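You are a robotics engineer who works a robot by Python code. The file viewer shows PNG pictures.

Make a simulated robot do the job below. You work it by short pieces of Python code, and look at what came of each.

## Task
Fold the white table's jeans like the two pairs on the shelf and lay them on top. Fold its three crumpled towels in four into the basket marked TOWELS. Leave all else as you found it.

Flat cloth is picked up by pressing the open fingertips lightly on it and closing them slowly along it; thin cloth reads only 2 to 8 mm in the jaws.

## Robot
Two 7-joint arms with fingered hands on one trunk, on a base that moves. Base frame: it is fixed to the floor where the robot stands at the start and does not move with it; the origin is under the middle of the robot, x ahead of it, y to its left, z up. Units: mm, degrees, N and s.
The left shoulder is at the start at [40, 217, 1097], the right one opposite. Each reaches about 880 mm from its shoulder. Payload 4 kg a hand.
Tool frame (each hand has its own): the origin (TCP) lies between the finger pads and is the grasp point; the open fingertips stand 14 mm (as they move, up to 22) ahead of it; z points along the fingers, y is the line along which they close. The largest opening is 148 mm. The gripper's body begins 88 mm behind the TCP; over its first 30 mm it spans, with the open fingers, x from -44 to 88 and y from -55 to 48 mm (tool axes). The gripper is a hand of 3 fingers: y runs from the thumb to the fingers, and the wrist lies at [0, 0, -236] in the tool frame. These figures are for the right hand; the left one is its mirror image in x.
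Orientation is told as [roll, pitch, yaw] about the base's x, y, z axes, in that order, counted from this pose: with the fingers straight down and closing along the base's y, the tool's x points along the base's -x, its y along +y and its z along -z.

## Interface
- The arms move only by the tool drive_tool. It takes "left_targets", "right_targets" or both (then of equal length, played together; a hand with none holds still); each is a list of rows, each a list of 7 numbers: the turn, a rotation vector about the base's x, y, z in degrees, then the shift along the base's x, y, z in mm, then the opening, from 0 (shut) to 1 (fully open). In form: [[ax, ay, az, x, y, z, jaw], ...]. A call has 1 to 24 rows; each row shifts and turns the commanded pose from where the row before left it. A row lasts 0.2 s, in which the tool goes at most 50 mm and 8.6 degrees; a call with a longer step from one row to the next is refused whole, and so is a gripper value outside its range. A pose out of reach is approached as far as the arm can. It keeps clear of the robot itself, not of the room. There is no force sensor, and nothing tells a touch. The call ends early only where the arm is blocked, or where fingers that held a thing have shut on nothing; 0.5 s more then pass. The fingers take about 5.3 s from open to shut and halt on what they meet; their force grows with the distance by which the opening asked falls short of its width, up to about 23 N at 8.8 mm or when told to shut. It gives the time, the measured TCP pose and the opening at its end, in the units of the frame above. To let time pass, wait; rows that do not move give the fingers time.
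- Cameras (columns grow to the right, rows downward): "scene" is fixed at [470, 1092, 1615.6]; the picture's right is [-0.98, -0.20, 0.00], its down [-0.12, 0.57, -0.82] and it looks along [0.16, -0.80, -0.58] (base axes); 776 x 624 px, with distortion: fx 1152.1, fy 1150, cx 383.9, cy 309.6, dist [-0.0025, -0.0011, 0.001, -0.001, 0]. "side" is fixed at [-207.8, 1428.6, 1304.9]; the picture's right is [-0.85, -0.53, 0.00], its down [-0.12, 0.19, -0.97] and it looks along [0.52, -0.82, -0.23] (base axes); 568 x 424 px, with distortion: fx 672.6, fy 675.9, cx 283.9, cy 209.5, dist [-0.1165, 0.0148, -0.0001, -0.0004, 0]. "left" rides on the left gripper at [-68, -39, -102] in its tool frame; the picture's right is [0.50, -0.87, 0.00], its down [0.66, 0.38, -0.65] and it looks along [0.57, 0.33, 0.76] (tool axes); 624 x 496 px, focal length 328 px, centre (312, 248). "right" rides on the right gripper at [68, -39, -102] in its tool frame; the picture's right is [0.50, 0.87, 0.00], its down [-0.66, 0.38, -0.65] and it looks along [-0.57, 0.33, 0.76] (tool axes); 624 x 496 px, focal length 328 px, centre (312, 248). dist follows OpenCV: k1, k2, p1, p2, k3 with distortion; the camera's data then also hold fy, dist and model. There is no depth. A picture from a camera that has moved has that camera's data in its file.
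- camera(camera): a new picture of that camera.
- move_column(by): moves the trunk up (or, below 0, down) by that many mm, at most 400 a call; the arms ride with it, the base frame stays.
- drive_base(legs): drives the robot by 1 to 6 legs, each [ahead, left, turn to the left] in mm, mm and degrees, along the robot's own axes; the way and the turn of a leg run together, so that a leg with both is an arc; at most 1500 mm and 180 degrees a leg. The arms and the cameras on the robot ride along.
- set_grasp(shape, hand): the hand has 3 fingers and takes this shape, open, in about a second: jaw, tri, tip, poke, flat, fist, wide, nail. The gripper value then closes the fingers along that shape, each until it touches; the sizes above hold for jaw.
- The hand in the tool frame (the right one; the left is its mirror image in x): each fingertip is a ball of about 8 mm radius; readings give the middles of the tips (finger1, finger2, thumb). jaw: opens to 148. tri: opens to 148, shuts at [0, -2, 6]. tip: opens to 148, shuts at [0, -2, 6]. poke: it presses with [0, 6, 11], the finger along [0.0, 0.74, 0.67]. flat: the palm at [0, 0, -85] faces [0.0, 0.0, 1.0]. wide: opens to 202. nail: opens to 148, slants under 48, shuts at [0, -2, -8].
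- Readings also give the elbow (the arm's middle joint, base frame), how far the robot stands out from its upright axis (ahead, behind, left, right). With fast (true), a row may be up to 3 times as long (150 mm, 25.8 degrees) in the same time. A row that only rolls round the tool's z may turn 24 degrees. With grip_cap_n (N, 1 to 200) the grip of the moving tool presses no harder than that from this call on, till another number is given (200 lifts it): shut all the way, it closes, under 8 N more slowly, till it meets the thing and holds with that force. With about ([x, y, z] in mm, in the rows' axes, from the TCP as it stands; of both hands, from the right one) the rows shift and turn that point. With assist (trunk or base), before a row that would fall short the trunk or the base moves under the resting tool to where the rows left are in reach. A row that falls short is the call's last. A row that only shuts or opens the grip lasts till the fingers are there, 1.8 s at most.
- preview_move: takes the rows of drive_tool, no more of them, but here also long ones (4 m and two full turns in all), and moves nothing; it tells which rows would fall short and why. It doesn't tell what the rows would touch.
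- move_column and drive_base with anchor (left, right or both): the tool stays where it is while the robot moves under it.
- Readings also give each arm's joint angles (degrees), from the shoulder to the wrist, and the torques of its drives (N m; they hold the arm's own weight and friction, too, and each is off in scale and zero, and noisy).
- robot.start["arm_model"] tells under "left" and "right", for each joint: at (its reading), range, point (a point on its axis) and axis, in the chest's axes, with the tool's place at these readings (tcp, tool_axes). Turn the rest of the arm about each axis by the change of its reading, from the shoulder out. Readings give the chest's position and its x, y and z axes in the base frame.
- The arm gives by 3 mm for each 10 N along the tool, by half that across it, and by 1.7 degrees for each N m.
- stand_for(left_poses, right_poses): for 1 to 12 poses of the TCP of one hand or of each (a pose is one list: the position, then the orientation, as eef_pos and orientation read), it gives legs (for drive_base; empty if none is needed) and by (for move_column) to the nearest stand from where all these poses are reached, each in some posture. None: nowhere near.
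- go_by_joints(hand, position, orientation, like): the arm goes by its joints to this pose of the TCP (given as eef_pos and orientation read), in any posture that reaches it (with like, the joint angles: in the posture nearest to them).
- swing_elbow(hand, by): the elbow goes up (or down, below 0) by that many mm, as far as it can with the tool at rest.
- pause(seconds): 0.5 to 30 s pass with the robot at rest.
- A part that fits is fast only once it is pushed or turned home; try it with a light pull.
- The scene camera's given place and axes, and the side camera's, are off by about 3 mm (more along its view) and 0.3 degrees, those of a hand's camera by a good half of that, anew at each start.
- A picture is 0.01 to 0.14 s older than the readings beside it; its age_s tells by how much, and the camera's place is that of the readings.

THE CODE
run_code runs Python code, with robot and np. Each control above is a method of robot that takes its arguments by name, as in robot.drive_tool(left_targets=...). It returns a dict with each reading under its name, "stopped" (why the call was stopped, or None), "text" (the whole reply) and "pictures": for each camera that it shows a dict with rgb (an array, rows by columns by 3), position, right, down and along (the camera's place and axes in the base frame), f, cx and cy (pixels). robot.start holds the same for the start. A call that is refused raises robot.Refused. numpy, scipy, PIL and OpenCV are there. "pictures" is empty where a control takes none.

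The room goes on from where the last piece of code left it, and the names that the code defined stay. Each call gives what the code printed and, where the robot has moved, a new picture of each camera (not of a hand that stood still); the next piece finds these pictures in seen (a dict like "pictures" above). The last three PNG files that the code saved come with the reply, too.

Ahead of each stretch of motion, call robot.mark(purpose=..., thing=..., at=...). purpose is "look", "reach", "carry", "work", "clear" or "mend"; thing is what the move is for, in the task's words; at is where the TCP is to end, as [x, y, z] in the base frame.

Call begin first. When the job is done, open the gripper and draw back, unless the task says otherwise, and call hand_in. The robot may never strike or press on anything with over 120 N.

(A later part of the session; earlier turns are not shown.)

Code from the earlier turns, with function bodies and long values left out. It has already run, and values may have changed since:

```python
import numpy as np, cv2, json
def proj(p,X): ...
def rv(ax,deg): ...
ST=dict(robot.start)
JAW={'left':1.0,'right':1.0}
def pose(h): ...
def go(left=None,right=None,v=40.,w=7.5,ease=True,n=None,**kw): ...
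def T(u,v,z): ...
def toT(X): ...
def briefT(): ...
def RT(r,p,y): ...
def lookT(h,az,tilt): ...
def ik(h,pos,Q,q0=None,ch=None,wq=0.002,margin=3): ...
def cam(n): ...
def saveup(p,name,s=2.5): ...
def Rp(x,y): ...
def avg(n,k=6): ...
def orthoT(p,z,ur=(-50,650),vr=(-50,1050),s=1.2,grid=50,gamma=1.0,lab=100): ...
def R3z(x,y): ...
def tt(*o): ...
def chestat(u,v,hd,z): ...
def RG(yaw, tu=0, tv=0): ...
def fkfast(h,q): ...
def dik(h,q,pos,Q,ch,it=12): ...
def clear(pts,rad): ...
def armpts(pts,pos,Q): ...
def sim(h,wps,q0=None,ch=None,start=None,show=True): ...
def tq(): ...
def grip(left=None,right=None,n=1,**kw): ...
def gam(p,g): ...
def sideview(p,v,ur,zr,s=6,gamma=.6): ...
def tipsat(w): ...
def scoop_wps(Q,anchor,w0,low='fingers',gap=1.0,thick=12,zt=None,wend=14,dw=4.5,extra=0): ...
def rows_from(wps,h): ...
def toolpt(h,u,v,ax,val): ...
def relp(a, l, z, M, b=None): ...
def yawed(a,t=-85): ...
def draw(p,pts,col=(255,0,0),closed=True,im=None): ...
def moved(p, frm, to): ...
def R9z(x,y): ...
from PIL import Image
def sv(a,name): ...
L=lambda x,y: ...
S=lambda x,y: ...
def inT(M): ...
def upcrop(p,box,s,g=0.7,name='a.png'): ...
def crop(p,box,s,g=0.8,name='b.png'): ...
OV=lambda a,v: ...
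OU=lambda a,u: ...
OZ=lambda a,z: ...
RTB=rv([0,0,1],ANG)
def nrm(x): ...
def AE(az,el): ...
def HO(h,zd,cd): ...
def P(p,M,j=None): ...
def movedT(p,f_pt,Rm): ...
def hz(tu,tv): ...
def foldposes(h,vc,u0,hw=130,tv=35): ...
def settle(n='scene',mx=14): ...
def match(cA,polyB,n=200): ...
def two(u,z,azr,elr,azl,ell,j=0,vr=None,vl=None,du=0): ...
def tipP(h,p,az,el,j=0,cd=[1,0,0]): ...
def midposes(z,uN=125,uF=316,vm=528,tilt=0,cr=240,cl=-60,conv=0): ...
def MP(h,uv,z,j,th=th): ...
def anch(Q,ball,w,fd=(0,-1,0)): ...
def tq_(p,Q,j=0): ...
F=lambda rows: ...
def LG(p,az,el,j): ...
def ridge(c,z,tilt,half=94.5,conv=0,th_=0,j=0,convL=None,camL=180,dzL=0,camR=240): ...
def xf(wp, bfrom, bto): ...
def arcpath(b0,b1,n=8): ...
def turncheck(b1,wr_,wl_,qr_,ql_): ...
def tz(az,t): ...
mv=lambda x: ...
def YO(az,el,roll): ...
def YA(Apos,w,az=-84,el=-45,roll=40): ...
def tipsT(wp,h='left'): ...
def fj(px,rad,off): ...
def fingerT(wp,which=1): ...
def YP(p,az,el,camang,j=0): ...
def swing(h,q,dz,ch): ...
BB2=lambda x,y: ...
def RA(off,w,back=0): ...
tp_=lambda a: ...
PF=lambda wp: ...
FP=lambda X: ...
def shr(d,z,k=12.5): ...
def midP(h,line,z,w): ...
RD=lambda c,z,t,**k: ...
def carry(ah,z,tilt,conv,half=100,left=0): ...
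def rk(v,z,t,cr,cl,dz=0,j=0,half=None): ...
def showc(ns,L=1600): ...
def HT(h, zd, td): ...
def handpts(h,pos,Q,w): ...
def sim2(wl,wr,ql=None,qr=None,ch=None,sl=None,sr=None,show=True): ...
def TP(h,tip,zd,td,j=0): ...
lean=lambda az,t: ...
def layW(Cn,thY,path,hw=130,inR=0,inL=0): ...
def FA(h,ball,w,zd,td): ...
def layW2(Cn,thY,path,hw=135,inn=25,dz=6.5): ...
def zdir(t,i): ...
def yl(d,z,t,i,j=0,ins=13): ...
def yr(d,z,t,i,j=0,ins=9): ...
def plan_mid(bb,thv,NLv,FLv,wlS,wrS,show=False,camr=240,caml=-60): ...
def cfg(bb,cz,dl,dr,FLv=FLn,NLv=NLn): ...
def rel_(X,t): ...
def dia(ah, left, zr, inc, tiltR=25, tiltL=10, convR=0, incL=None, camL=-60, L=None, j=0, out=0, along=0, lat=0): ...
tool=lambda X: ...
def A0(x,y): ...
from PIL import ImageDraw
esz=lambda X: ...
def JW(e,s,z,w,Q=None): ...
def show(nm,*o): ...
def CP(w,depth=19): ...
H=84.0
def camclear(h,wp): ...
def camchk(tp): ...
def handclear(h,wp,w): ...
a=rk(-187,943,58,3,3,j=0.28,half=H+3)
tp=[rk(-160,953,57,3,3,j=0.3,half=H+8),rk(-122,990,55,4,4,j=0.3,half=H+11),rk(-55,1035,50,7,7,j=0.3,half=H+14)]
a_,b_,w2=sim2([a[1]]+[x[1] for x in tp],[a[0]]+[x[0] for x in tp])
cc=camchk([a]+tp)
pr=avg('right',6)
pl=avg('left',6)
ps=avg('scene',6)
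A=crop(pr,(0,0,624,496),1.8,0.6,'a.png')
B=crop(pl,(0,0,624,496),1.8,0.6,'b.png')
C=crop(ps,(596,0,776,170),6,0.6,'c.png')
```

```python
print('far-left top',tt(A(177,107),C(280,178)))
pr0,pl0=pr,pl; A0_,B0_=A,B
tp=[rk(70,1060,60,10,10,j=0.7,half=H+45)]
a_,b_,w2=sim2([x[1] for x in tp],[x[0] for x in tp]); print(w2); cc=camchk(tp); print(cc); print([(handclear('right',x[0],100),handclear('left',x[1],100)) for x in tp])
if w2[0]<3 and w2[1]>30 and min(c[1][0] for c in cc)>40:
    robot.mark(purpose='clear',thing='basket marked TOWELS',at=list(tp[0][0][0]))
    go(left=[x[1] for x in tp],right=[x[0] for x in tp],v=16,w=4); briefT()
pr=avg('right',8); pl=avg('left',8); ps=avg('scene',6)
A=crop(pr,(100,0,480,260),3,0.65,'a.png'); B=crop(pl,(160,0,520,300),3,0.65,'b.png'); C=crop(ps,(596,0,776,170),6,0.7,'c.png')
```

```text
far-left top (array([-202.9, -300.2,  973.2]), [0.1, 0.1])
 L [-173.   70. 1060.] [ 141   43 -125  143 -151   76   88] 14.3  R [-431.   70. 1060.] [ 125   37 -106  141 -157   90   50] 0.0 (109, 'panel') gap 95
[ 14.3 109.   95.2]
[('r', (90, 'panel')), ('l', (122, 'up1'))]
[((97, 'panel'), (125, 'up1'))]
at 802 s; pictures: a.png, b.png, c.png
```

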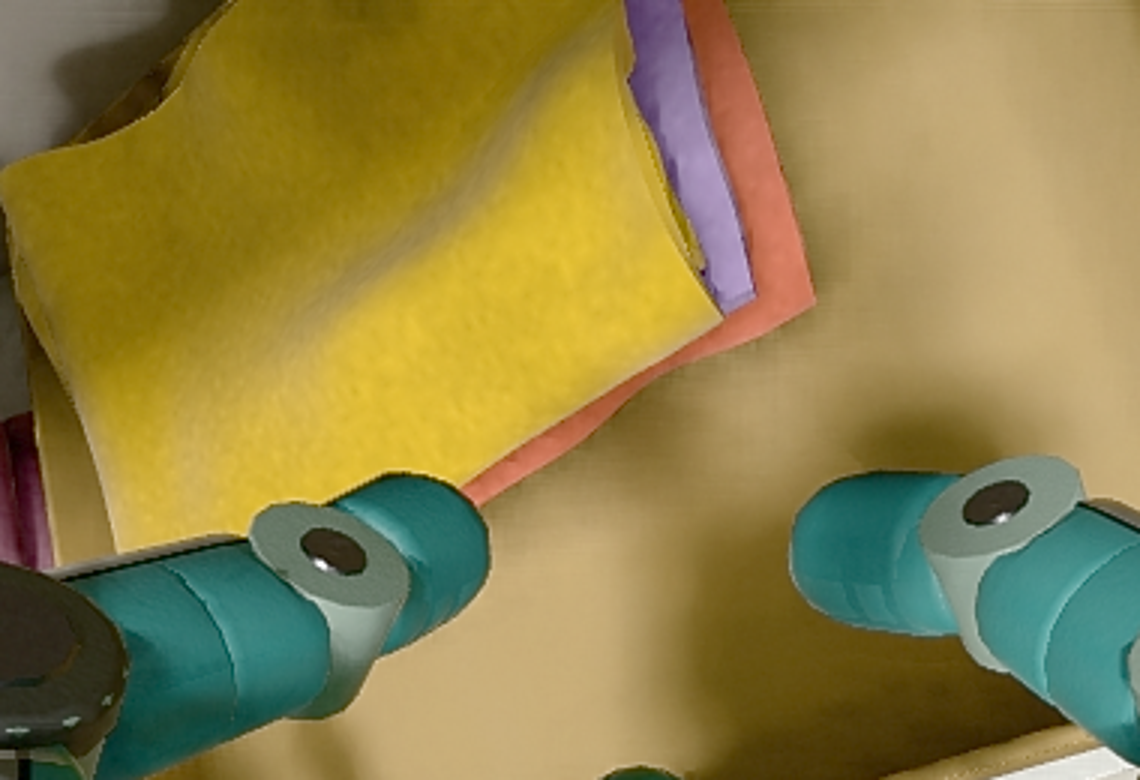

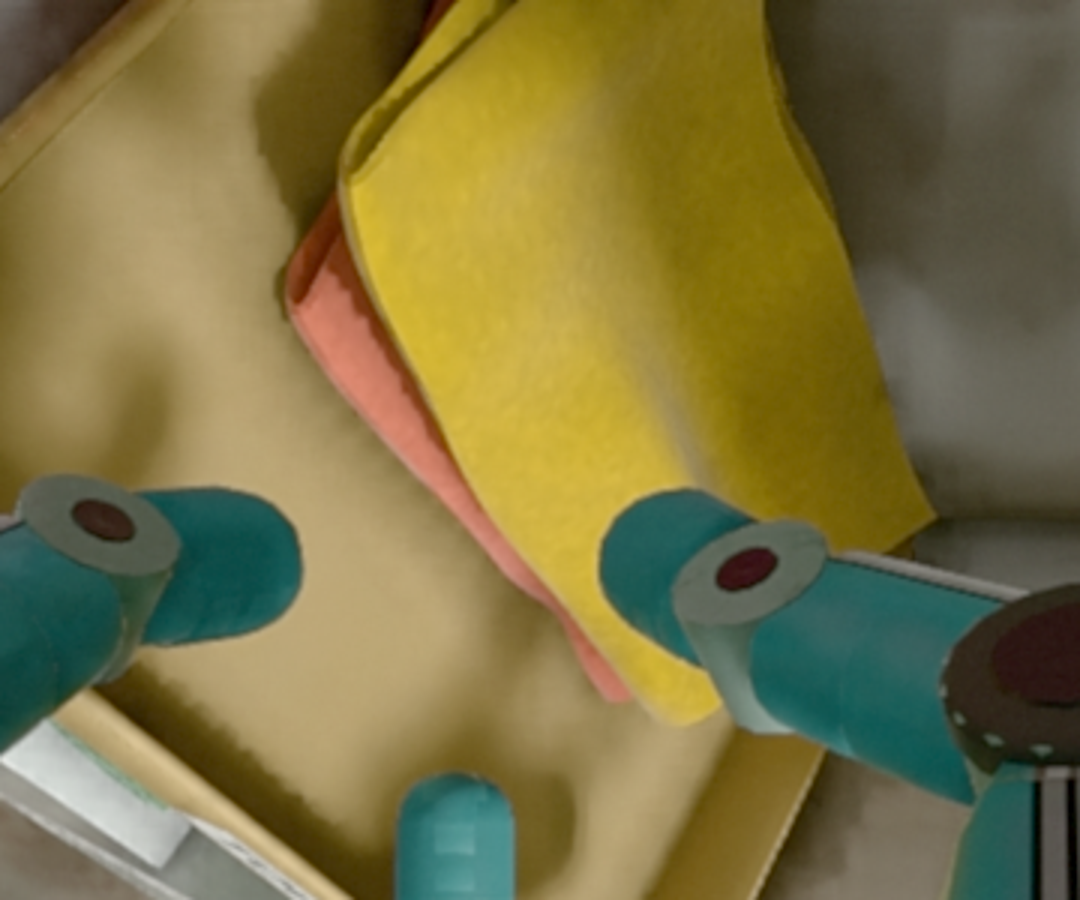

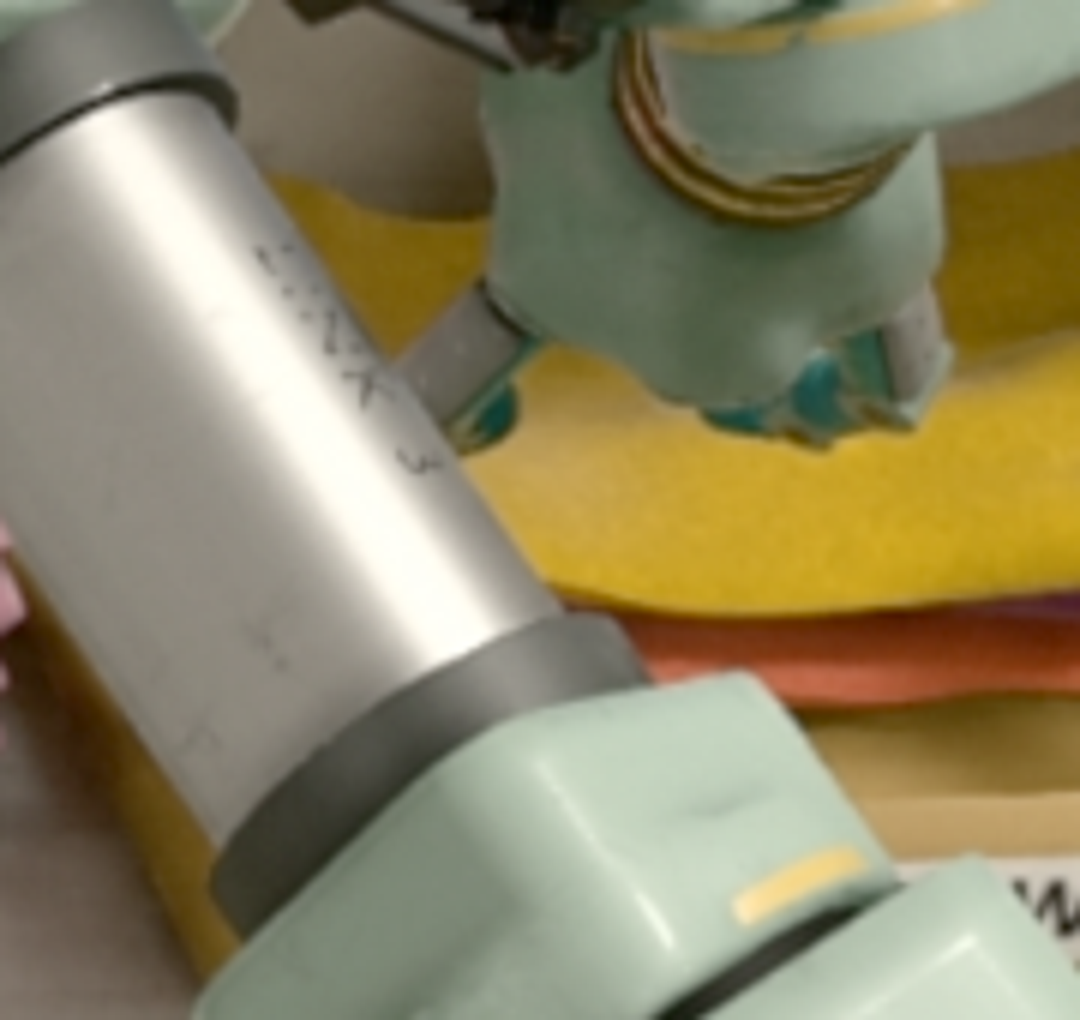

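```python
tp=[rk(12,1062,63,8,8,j=0.5,half=H+28)]
a_,b_,w2=sim2([x[1] for x in tp],[x[0] for x in tp]); print(w2); cc=camchk(tp); print(cc); print([(handclear('right',x[0],74),handclear('left',x[1],74)) for x in tp])
if w2[0]<3 and w2[1]>30 and min(c[1][0] for c in cc)>40:
    robot.mark(purpose='clear',thing='basket marked TOWELS',at=list(tp[0][0][0]))
    go(left=[x[1] for x in tp],right=[x[0] for x in tp],v=16,w=4); briefT()
pr=avg('right',8); pl=avg('left',8); ps=avg('scene',6)
A=crop(pr,(120,20,460,280),3.3,0.65,'a.png'); B=crop(pl,(180,20,520,320),3.2,0.65,'b.png'); C=crop(ps,(596,0,776,170),6,0.7,'c.png')
```

```text
L [-190.   12. 1062.] [ 136   38 -126  136 -159   77   90] 0.0  R [-414.   12. 1062.] [ 122   32 -108  131 -161   87   49] 0.0 (111, 'panel') gap 110
[  0.  111.  109.5]
[('r', (87, 'up1')), ('l', (115, 'up1'))]
[((71, 'panel'), (101, 'up1'))]
left T [-190.    12.8 1062.3] rpyT [-63.3   3.9  -7.2] open 73.0 elbowT [  94.7  279.9 1280. ] q [135.9, 37.9, -124.8, 136.3, -159.0, 78.2, 90.3]
right T [-414.8   12.5 1062.6] rpyT [-60.6  23.3  21.7] open 73.3 elbowT [-716.1  258.4 1242. ] q [123.0, 32.4, -108.4, 131.4, -160.4, 87.5, 49.3]
baseT [-315.8  561.7  -92.5] chest z 1072.9 t 803.4 stopped None
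at 803 s; pictures: scene, right, left, side, a.png, b.png, c.png
```

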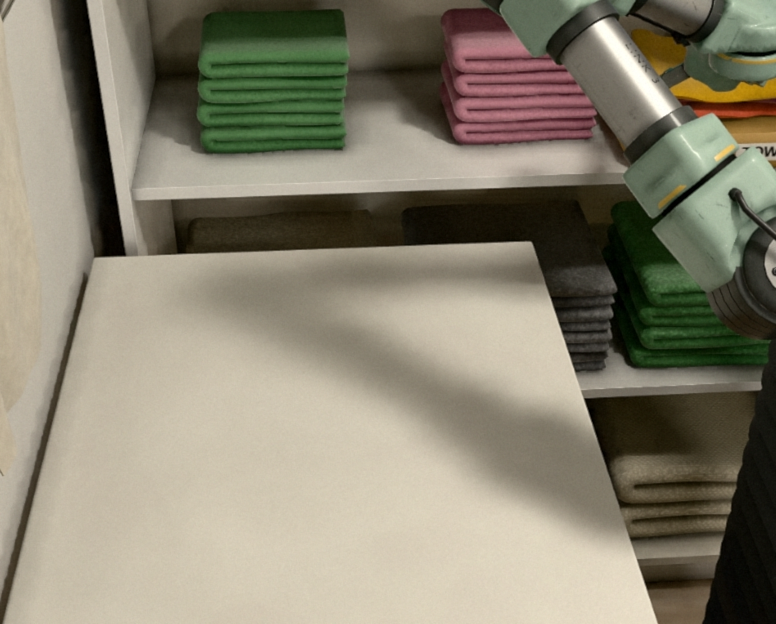

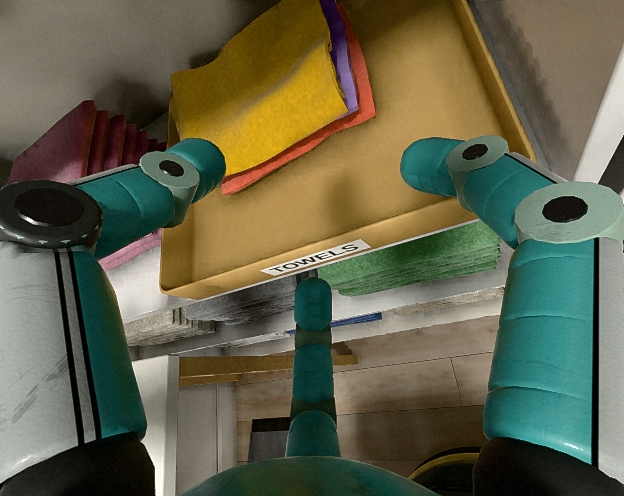

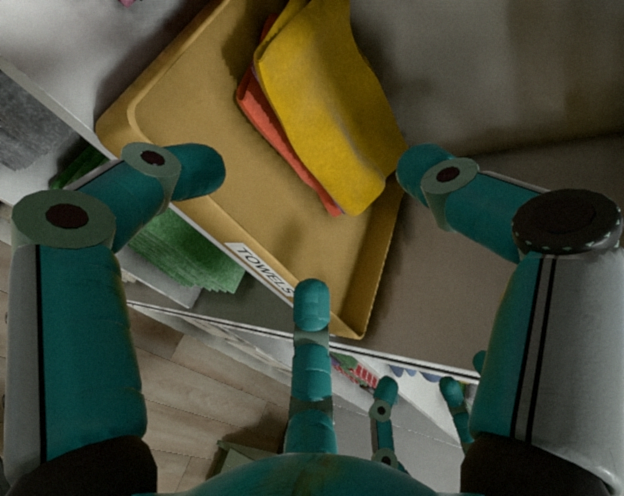

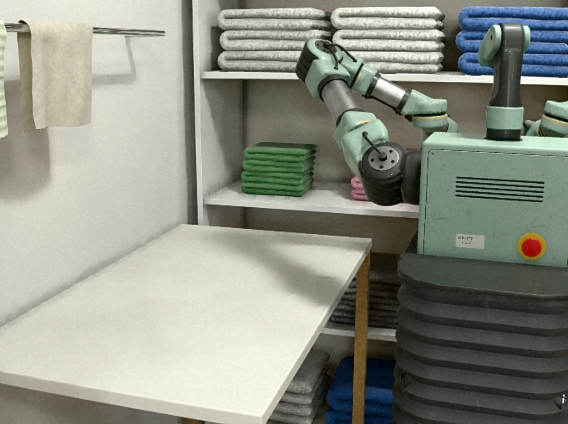

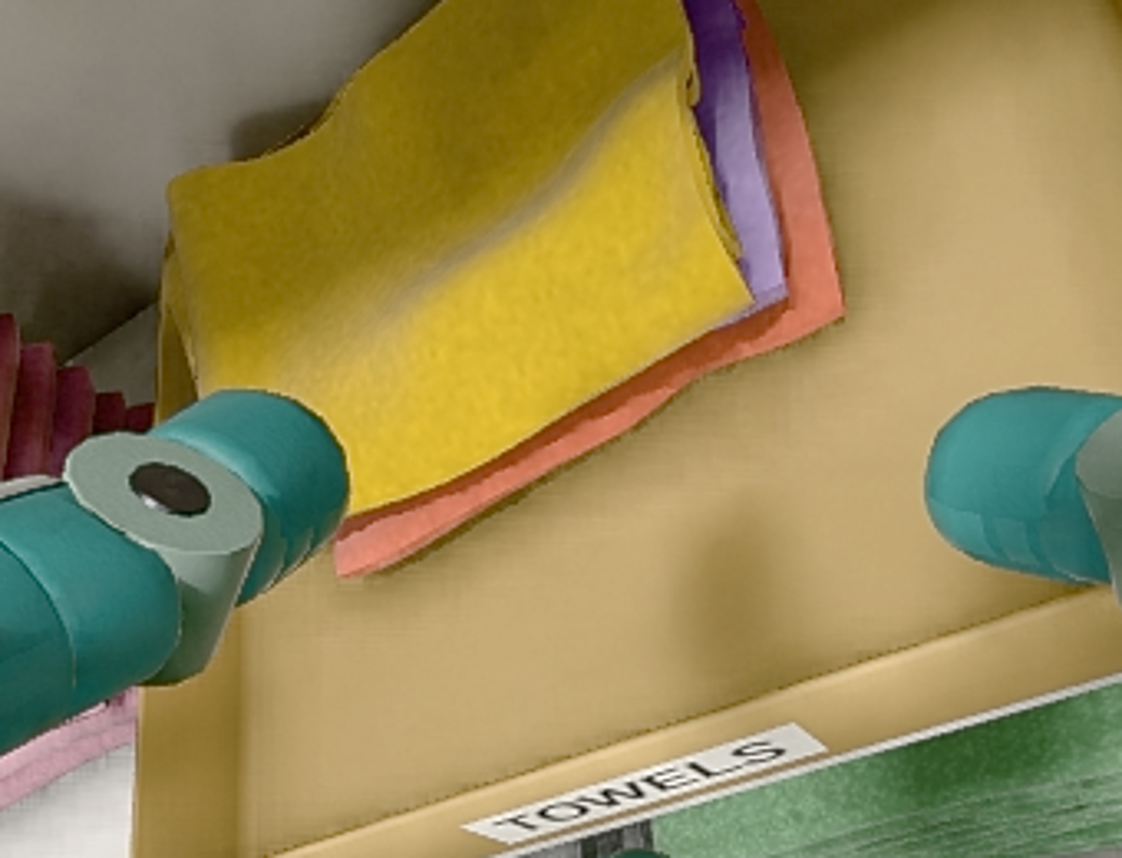

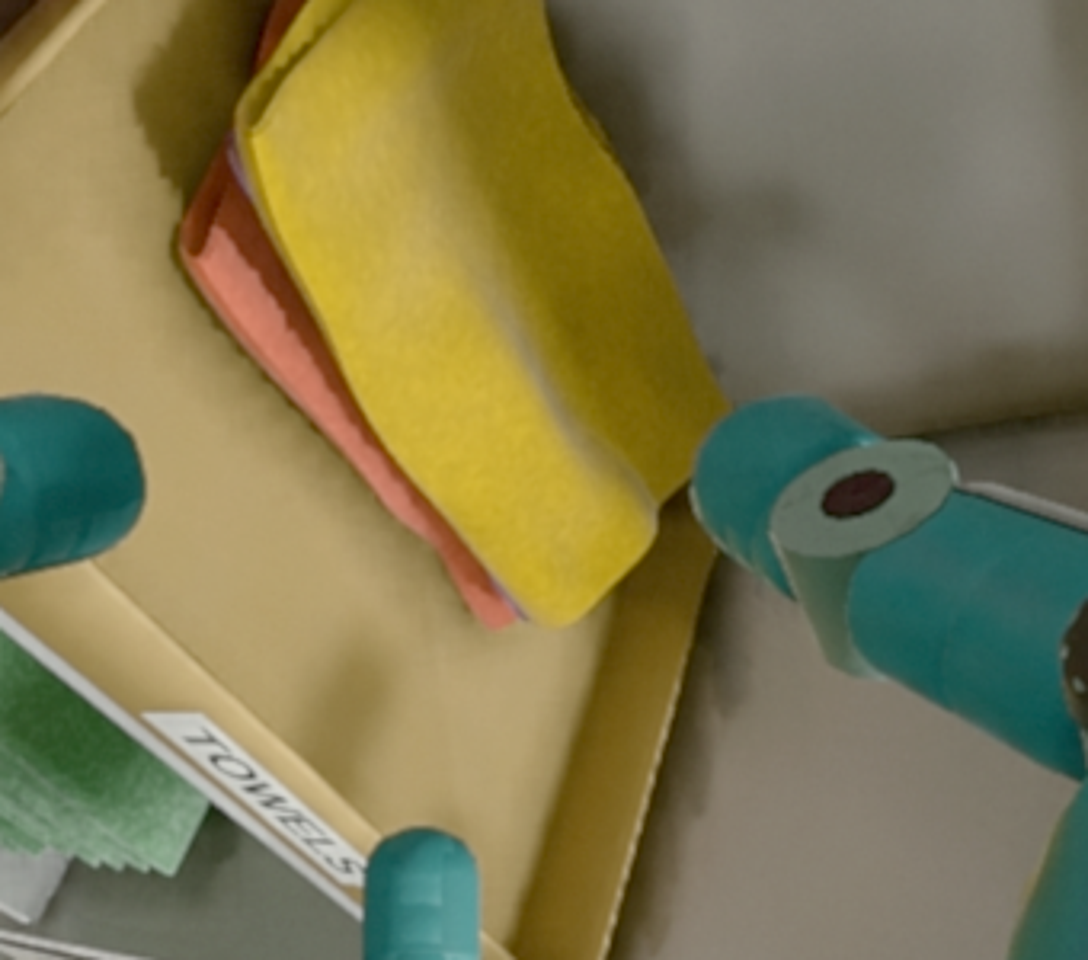

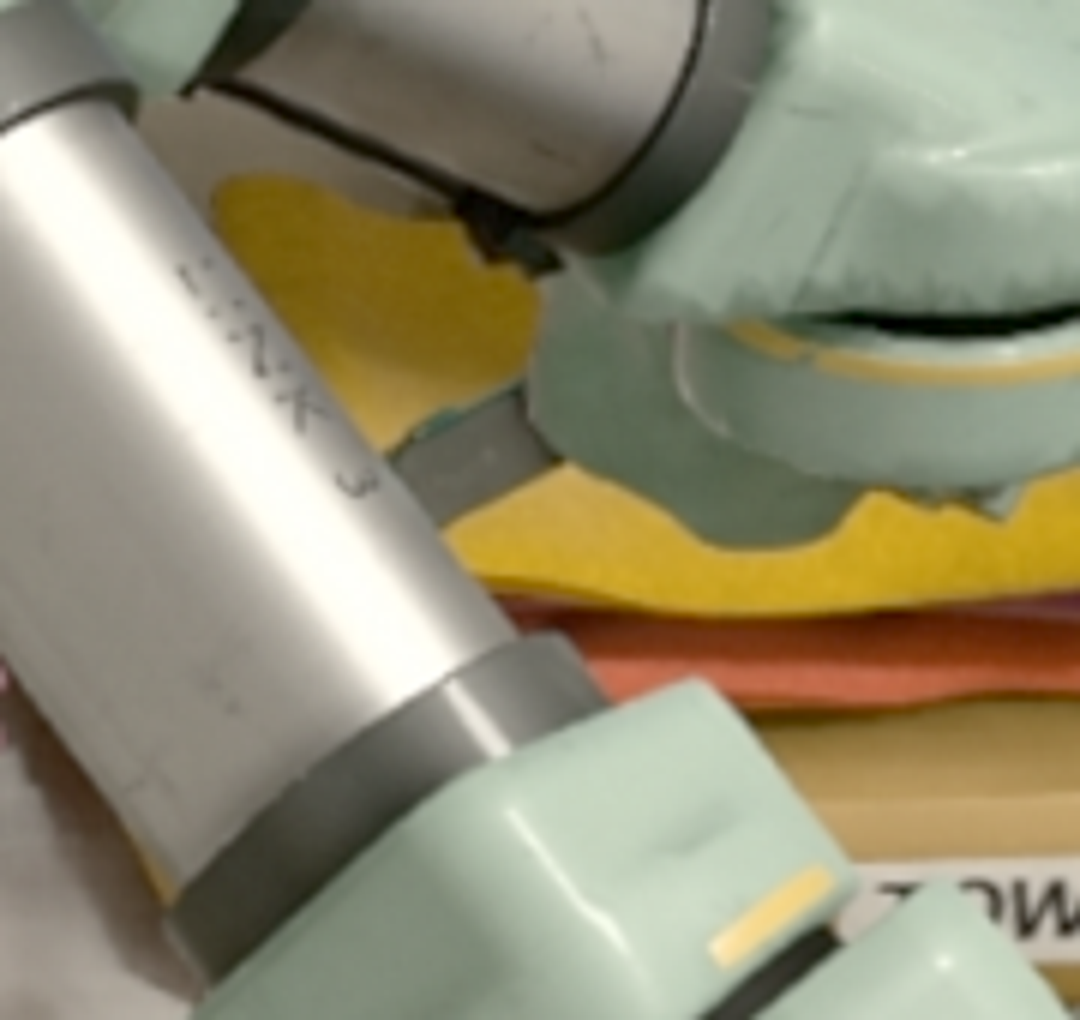

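```python
print('far-left',tt(A(168,185),C(218,186),A0_(177,107)))
print('far-right',tt(B0_(848,310),B(733,405)))
print('front-right',tt(A(752,300),B(570,626),A0_(612,190)))
print('front-left',tt(B(252,133),B0_(500,108)))
print('right crest',tt(A(686,60),B(657,515)))
print('orange FR',tt(A(845,318),B(497,628),A0_(668,180)),'orange FL',tt(A(337,575),B(183,255)))
Bf=B
for c in [(240,160),(310,130),(350,80),(440,2)]:
    print('far edge',match(A(*c),[(540,0),(560,70),(620,170),(680,290),(733,405)]))
for c in [(360,512),(470,468),(600,392),(700,335)]:
    print('front edge',match(A(*c),[(252,133),(270,220),(330,350),(390,450),(460,540),(530,618),(565,628)]))
for c in [(300,335),(420,285),(540,195),(620,110)]:
    print('ridge',match(A(*c),[(420,100),(470,270),(530,370),(580,440),(650,500)]))
```

```text
far-left (array([-191.7, -313.3,  965.7]), [0.4, 0.4, 0.6])
far-right (array([-360.8, -238.9, 1000.7]), [2.3, 2.3])
front-right (array([-399.6, -165.3,  930.2]), [3.6, 4.6, 1.1])
front-left (array([-184.4, -167.4,  933.4]), [0.0, 0.0])
right crest (array([-402.4, -229.7,  954.7]), [0.1, 0.1])
orange FR (array([-416. , -184.1,  882.8]), [1.8, 1.1, 0.8]) orange FL (array([-205.4, -165.2,  889.4]), [2.4, 2.4])
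far edge (array([-227.8, -304.6,  959.8]), [2.5, 2.5])
far edge (array([-248.6, -321.6,  947.2]), [0.0, 0.0])
far edge (array([-249.8, -372.8,  925.2]), [0.3, 0.3])
far edge (array([-273.2, -446.5,  889.9]), [0.0, 0.0])
front edge (array([-237.1, -171. ,  912.2]), [0.0, 0.0])
front edge (array([-279.6, -176.7,  901.6]), [0.0, 0.0])
front edge (array([-358.3, -137.9,  948.1]), [0.0, 0.0])
front edge (array([-347.3, -255.4,  827.2]), [0.1, 0.1])
ridge (array([-231.8, -238.6,  936.1]), [0.0, 0.0])
ridge (array([-320.6, -175.6,  977.4]), [0.0, 0.0])
ridge (array([-307.3, -313.6,  877.6]), [0.1, 0.1])
ridge (array([-323.3, -416.8,  817.1]), [0.1, 0.1])
at 803 s; pictures: none, as the robot has not moved
```

```python
pr=avg('right',16); pl=avg('left',12)
A=crop(pr,(230,0,400,140),7,0.55,'a.png')
for u_ in (-380,-395,-410): print(u_,OU(B0_(848,310),u_))
im=Image.open('a.png').convert('RGB'); big=Image.new('RGB',(im.width,im.height+280),(40,40,40)); big.paste(im,(0,280)); dr=ImageDraw.Draw(big)
for u_ in range(-430,-350,10):
    X=OU(B0_(848,310),u_); p=proj(pr,T(*X))[0]; x,y=(p[0]-230+0.5)*7,(p[1]+0.5)*7+280
    dr.ellipse([x-4,y-4,x+4,y+4],fill='red'); dr.text((x+6,y-4),str(X.astype(int).tolist()),fill='white')
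big.save('a.png')
B=crop(pl,(215,0,365,130),7.5,0.6,'b.png')
```

```text
-380 [-380. -257.  993.]
-395 [-395. -271.  986.]
-410 [-410. -286.  978.]
at 803 s; pictures: a.png, b.png
```

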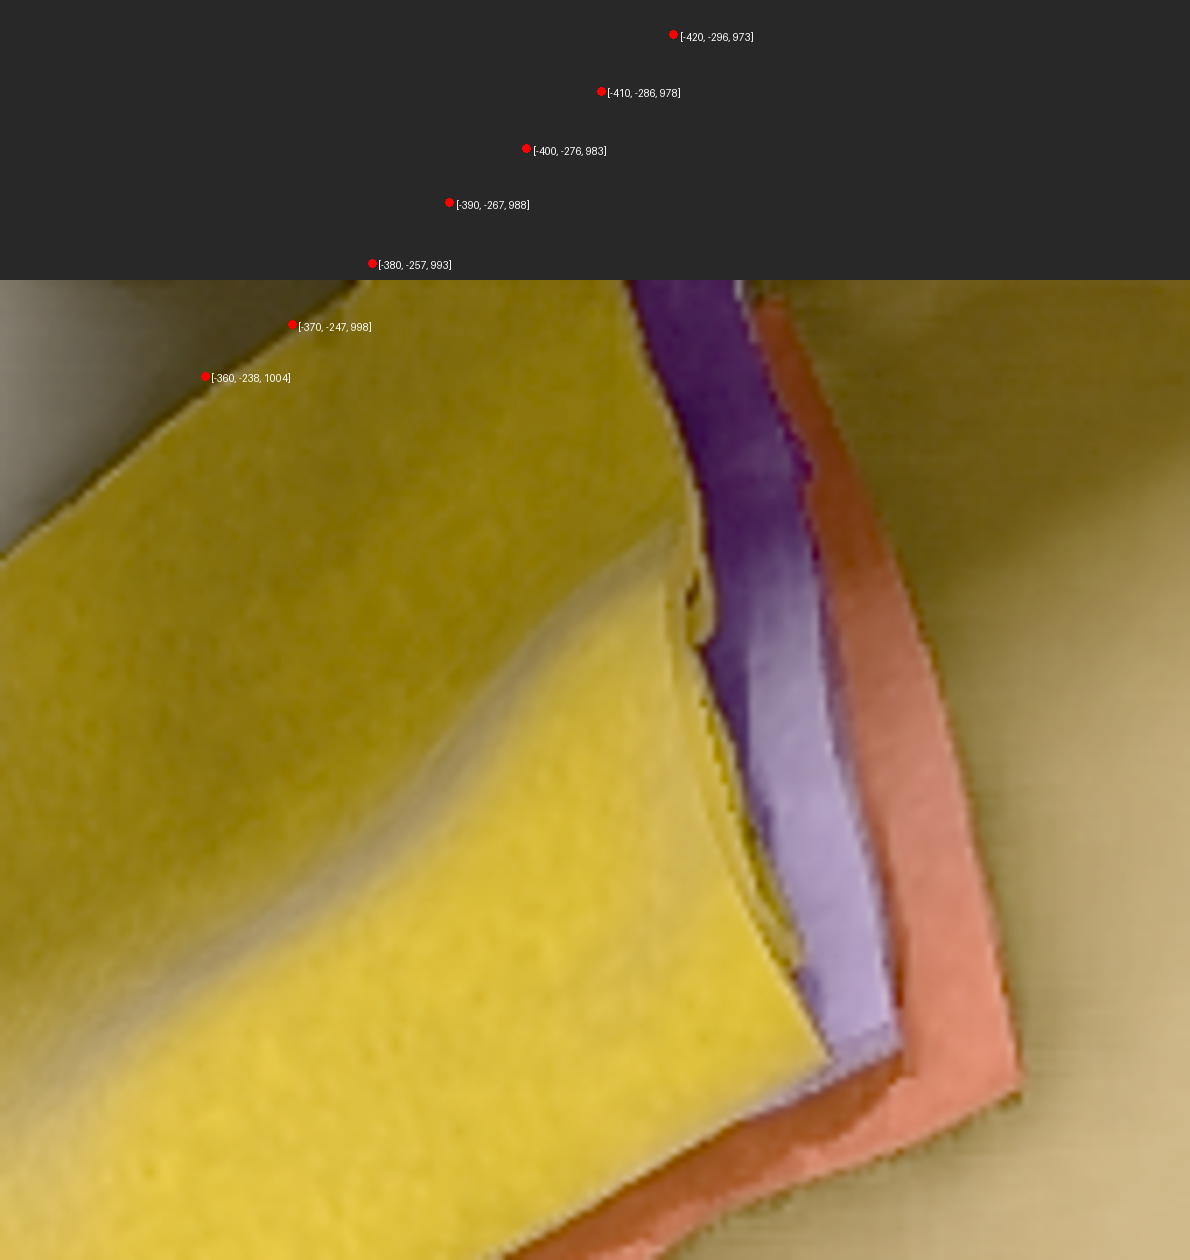

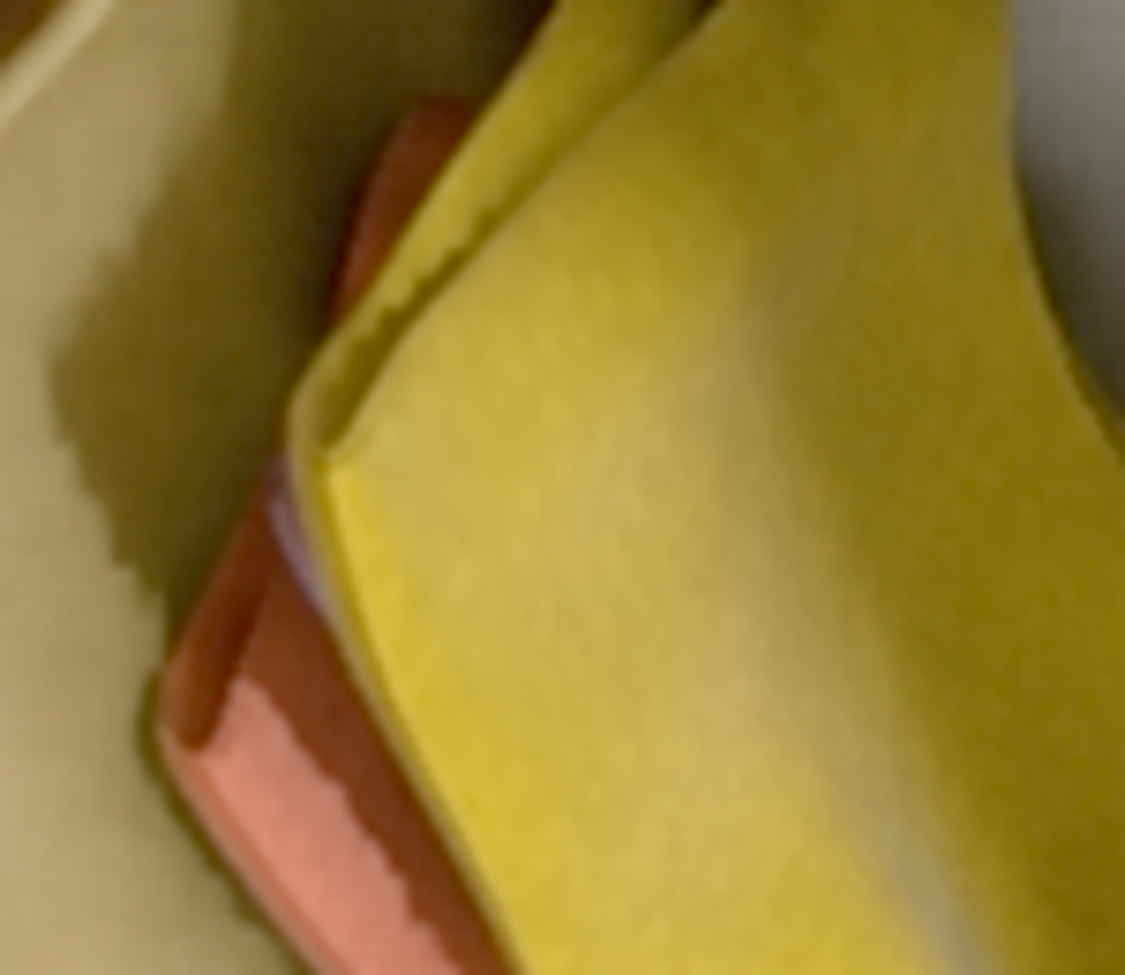

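```python
def RP(u,v,z,t,conv=0,cam=210,w=60):
    Rr=rv(RTB@np.array([1,0,0.]),-t); return P((u,v,z),Rr@HO('right',hz(conv,0),AE(cam,0)),w/148)
pL=pose('left'); Lh=(pL[0],pL[1],JAW['left'])
wr=[RP(-425,-70,1015,62,3,222,55),RP(-436,-175,962,62,0,214,50)]
a_,b_,w2=sim2([Lh]*2,wr); print(w2)
cc=camchk([(x,Lh) for x in wr]); print([c for c in cc if c[0]=='r'],[camclear('right',x) for x in wr],[handclear('right',x,55) for x in wr])
print(handpts('right',wr[-1][0],wr[-1][1],50)[0].round(0).tolist())
```

```text
L [-190.   13. 1062.] [ 135   38 -125  136 -159   77   90] 0.0  R [-425.  -70. 1015.] [ 115   28 -113  114 -163   80   66] 0.1 (82, 'panel') gap 129
 L [-190.   13. 1062.] [ 135   38 -125  136 -159   77   90] 0.0  R [-436. -175.  962.] [ 104   21 -112   89 -162   67   70] 0.0 (48, 'panel') gap 129
[  0.1  48.  128.5]
[('r', (56, 'panel')), ('r', (34, 'panel'))] [(array([-489.,   -7., 1108.]), (56, 'panel')), (array([-501., -105., 1048.]), (34, 'panel'))] [(35, 'panel'), (12, 'panel')]
[[-409.0, -172.0, 943.0], [-397.0, -152.0, 944.0], [-387.0, -120.0, 954.0], [-399.0, -93.0, 977.0], [-466.0, -174.0, 946.0], [-478.0, -155.0, 949.0], [-489.0, -123.0, 960.0], [-476.0, -95.0, 982.0], [-434.0, -196.0, 988.0], [-433.0, -186.0, 1009.0], [-432.0, -163.0, 1035.0], [-433.0, -125.0, 1039.0], [-501.0, -103.0, 1050.0], [-436.0, -78.0, 1014.0]]
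at 803 s; pictures: none, as the robot has not moved
```

```python
briefT()
import inspect
print(wr)
for n in ['left','right','side']:
    p=robot.camera(camera=n)['pictures'][n]
    from PIL import Image
    Image.fromarray(p['rgb']).save(f'now_{n}.png')
```

```text
left T [-190.    12.8 1062.3] rpyT [-63.3   3.9  -7.2] open 73.0 elbowT [  94.7  279.9 1280. ] q [135.9, 37.9, -124.8, 136.3, -159.0, 78.2, 90.3]
right T [-414.8   12.5 1062.6] rpyT [-60.6  23.3  21.7] open 73.3 elbowT [-716.1  258.4 1242. ] q [123.0, 32.4, -108.4, 131.4, -160.4, 87.5, 49.3]
baseT [-315.8  561.7  -92.5] chest z 1072.9 t 803.4 stopped None
[(array([ 148.8, -412.3, 1015. ]), array([[-0.9, -0.3,  0.3],
       [-0.4,  0.4, -0.8],
       [ 0.2, -0.9, -0.5]]), 0.3716216216216216), (array([ 166.1, -516.5,  962. ]), array([[-1. , -0.2,  0.2],
       [-0.3,  0.4, -0.9],
       [ 0.1, -0.9, -0.5]]), 0.33783783783783783)]
at 803 s; pictures: now_left.png, now_right.png, now_side.png
```

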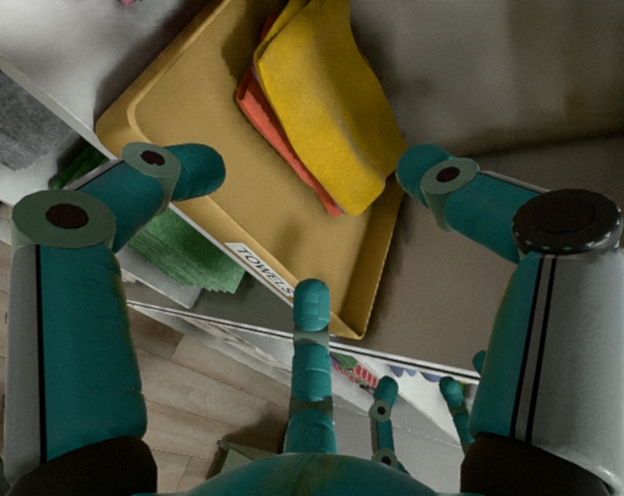

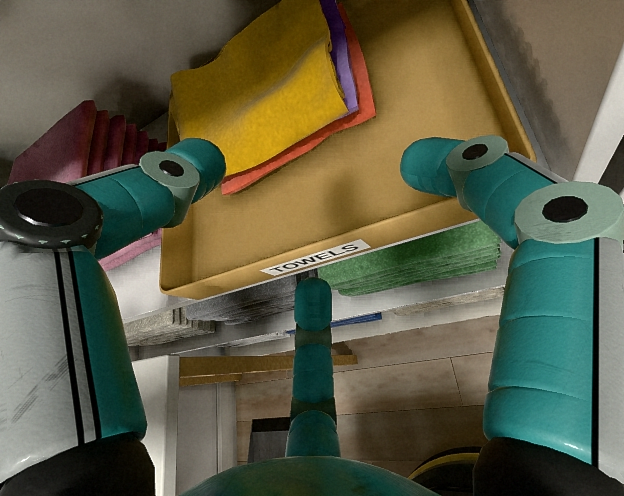

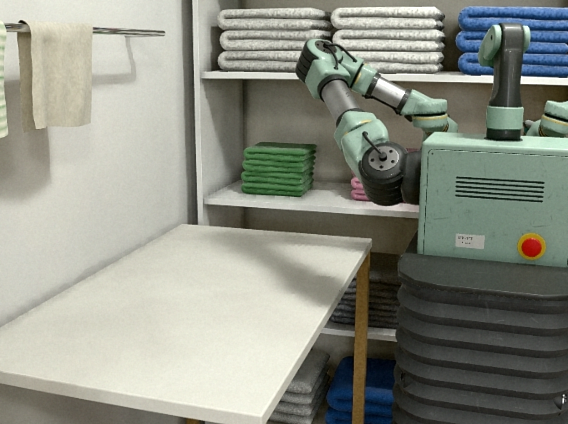

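```python
pl=avg('left',8); pr=avg('right',8)
ml=crop(pl,(200,0,440,240),4,0.7,'a.png'); mr=crop(pr,(150,0,400,220),4,0.7,'b.png')
print(toT(pl['position']),toT(pr['position']))
```

```text
[-107.5   77.9 1138.2] [-466.8   66.8 1166. ]
at 803 s; pictures: a.png, b.png
```

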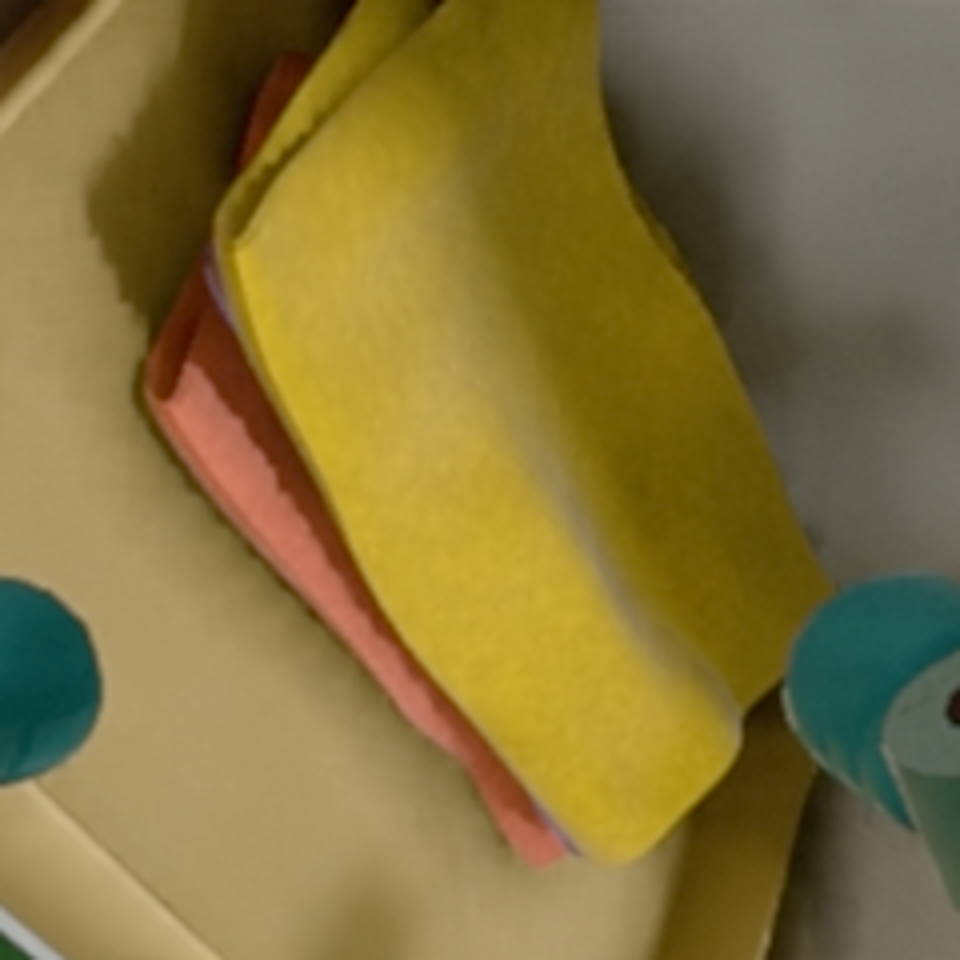

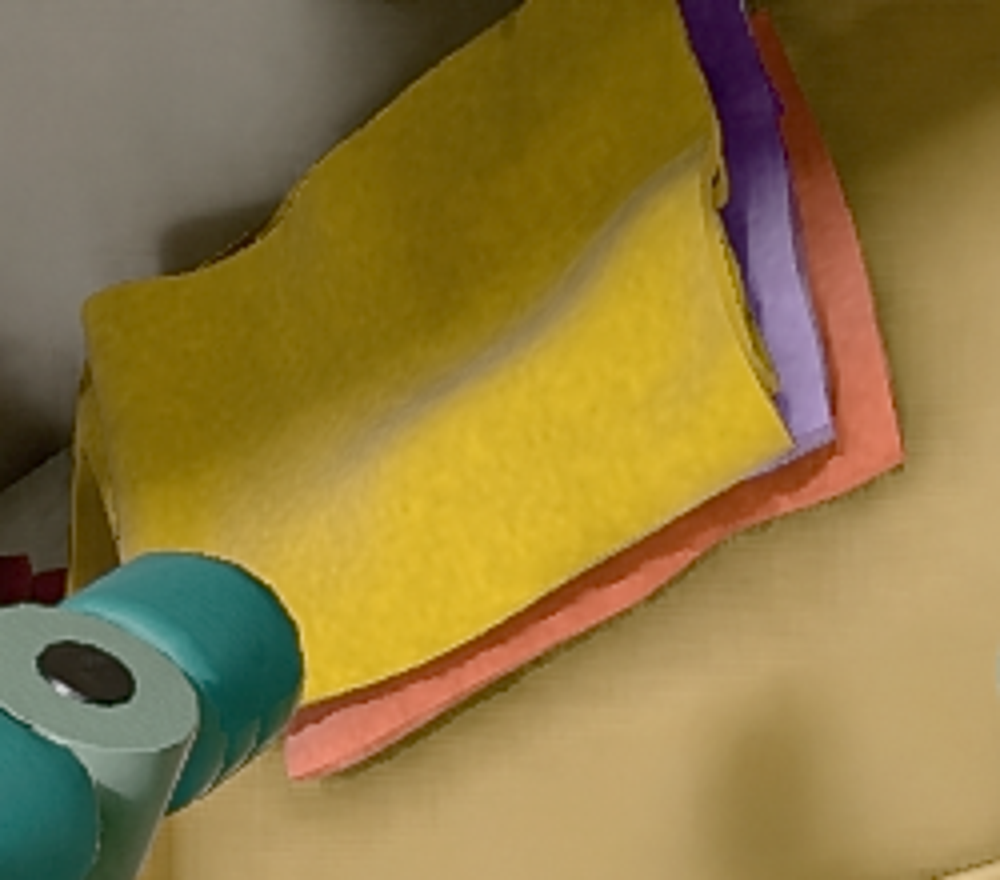

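```python
wr=[RP(-425,-70,1015,62,3,222,55),RP(-432,-170,965,62,0,214,50)]
ql,qr,wst=sim2([Lh]*2,wr); print(wst)
for w_ in wr: print(camclear('right',w_),handclear('right',w_,55))
ok=wst[0]<3 and all(camclear('right',w_)[1][0]>30 for w_ in wr)
print(ok)
if ok:
    robot.mark(purpose='mend',thing='yellow towel (straighten its raised corner)',at=list(map(float,wr[-1][0])))
    go(right=wr,v=18,w=5); briefT()
```

```text
L [-190.   13. 1062.] [ 135   38 -125  136 -159   77   90] 0.0  R [-425.  -70. 1015.] [ 115   28 -113  114 -163   80   66] 0.1 (82, 'panel') gap 129
 L [-190.   13. 1062.] [ 135   38 -125  136 -159   77   90] 0.0  R [-432. -170.  965.] [ 104   21 -112   90 -162   68   70] 0.0 (53, 'panel') gap 126
[  0.1  53.  125.6]
(array([-489.,   -7., 1108.]), (56, 'panel')) (35, 'panel')
(array([-497., -100., 1051.]), (38, 'panel')) (16, 'panel')
True
left T [-190.3   12.6 1062.3] rpyT [-63.3   3.9  -7.2] open 73.0 elbowT [  94.7  279.9 1280. ] q [136.1, 37.8, -124.7, 136.3, -158.8, 78.3, 90.2]
right T [-431.2 -170.2  964.6] rpyT [-61.7   3.4   1.8] open 49.0 elbowT [-659.9  191.1 1143. ] q [103.2, 22.3, -109.6, 91.5, -163.1, 70.4, 67.9]
baseT [-315.8  561.7  -92.5] chest z 1072.4 t 806.3 stopped None
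at 806 s; pictures: scene, right, side
```

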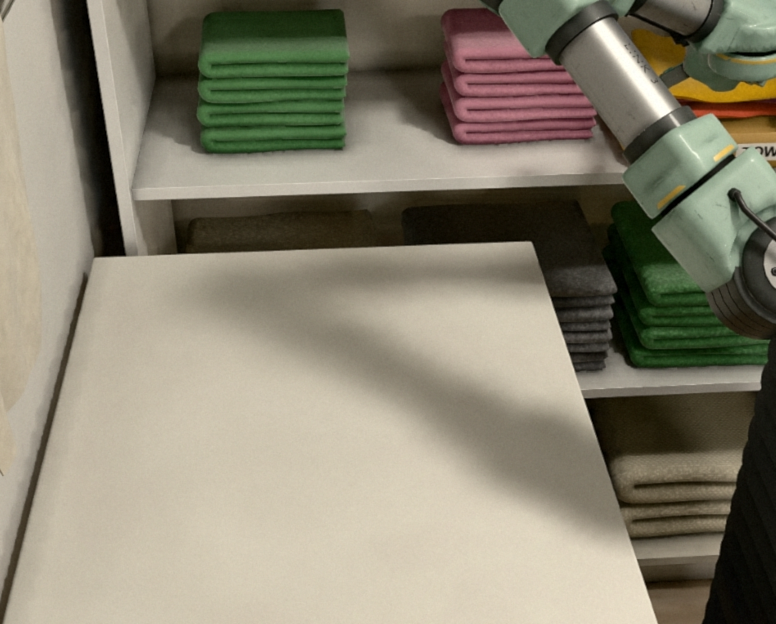

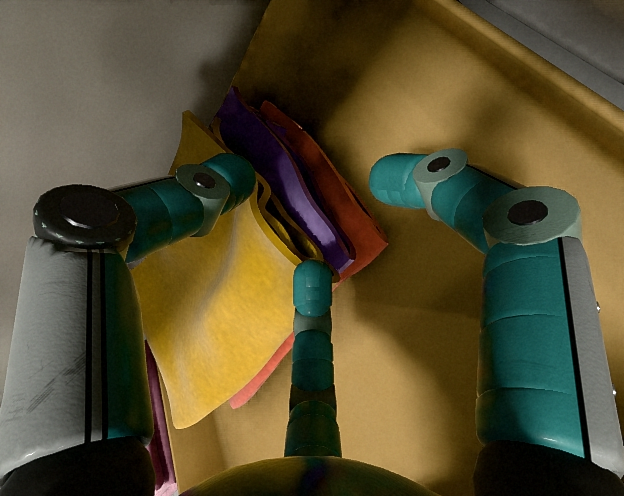

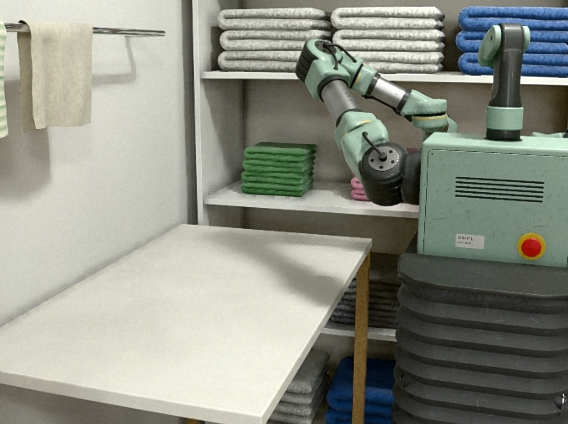

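```python
pr2=avg('right',12)
m2=crop(pr2,(150,70,400,320),4,0.55,'a.png')
pl2=avg('left',8)
m3=crop(pl2,(200,0,480,280),3.5,0.7,'b.png')
print(toT(pr2['position']))
```

```text
[-495.5 -100.6 1050.6]
at 806 s; pictures: a.png, b.png
```

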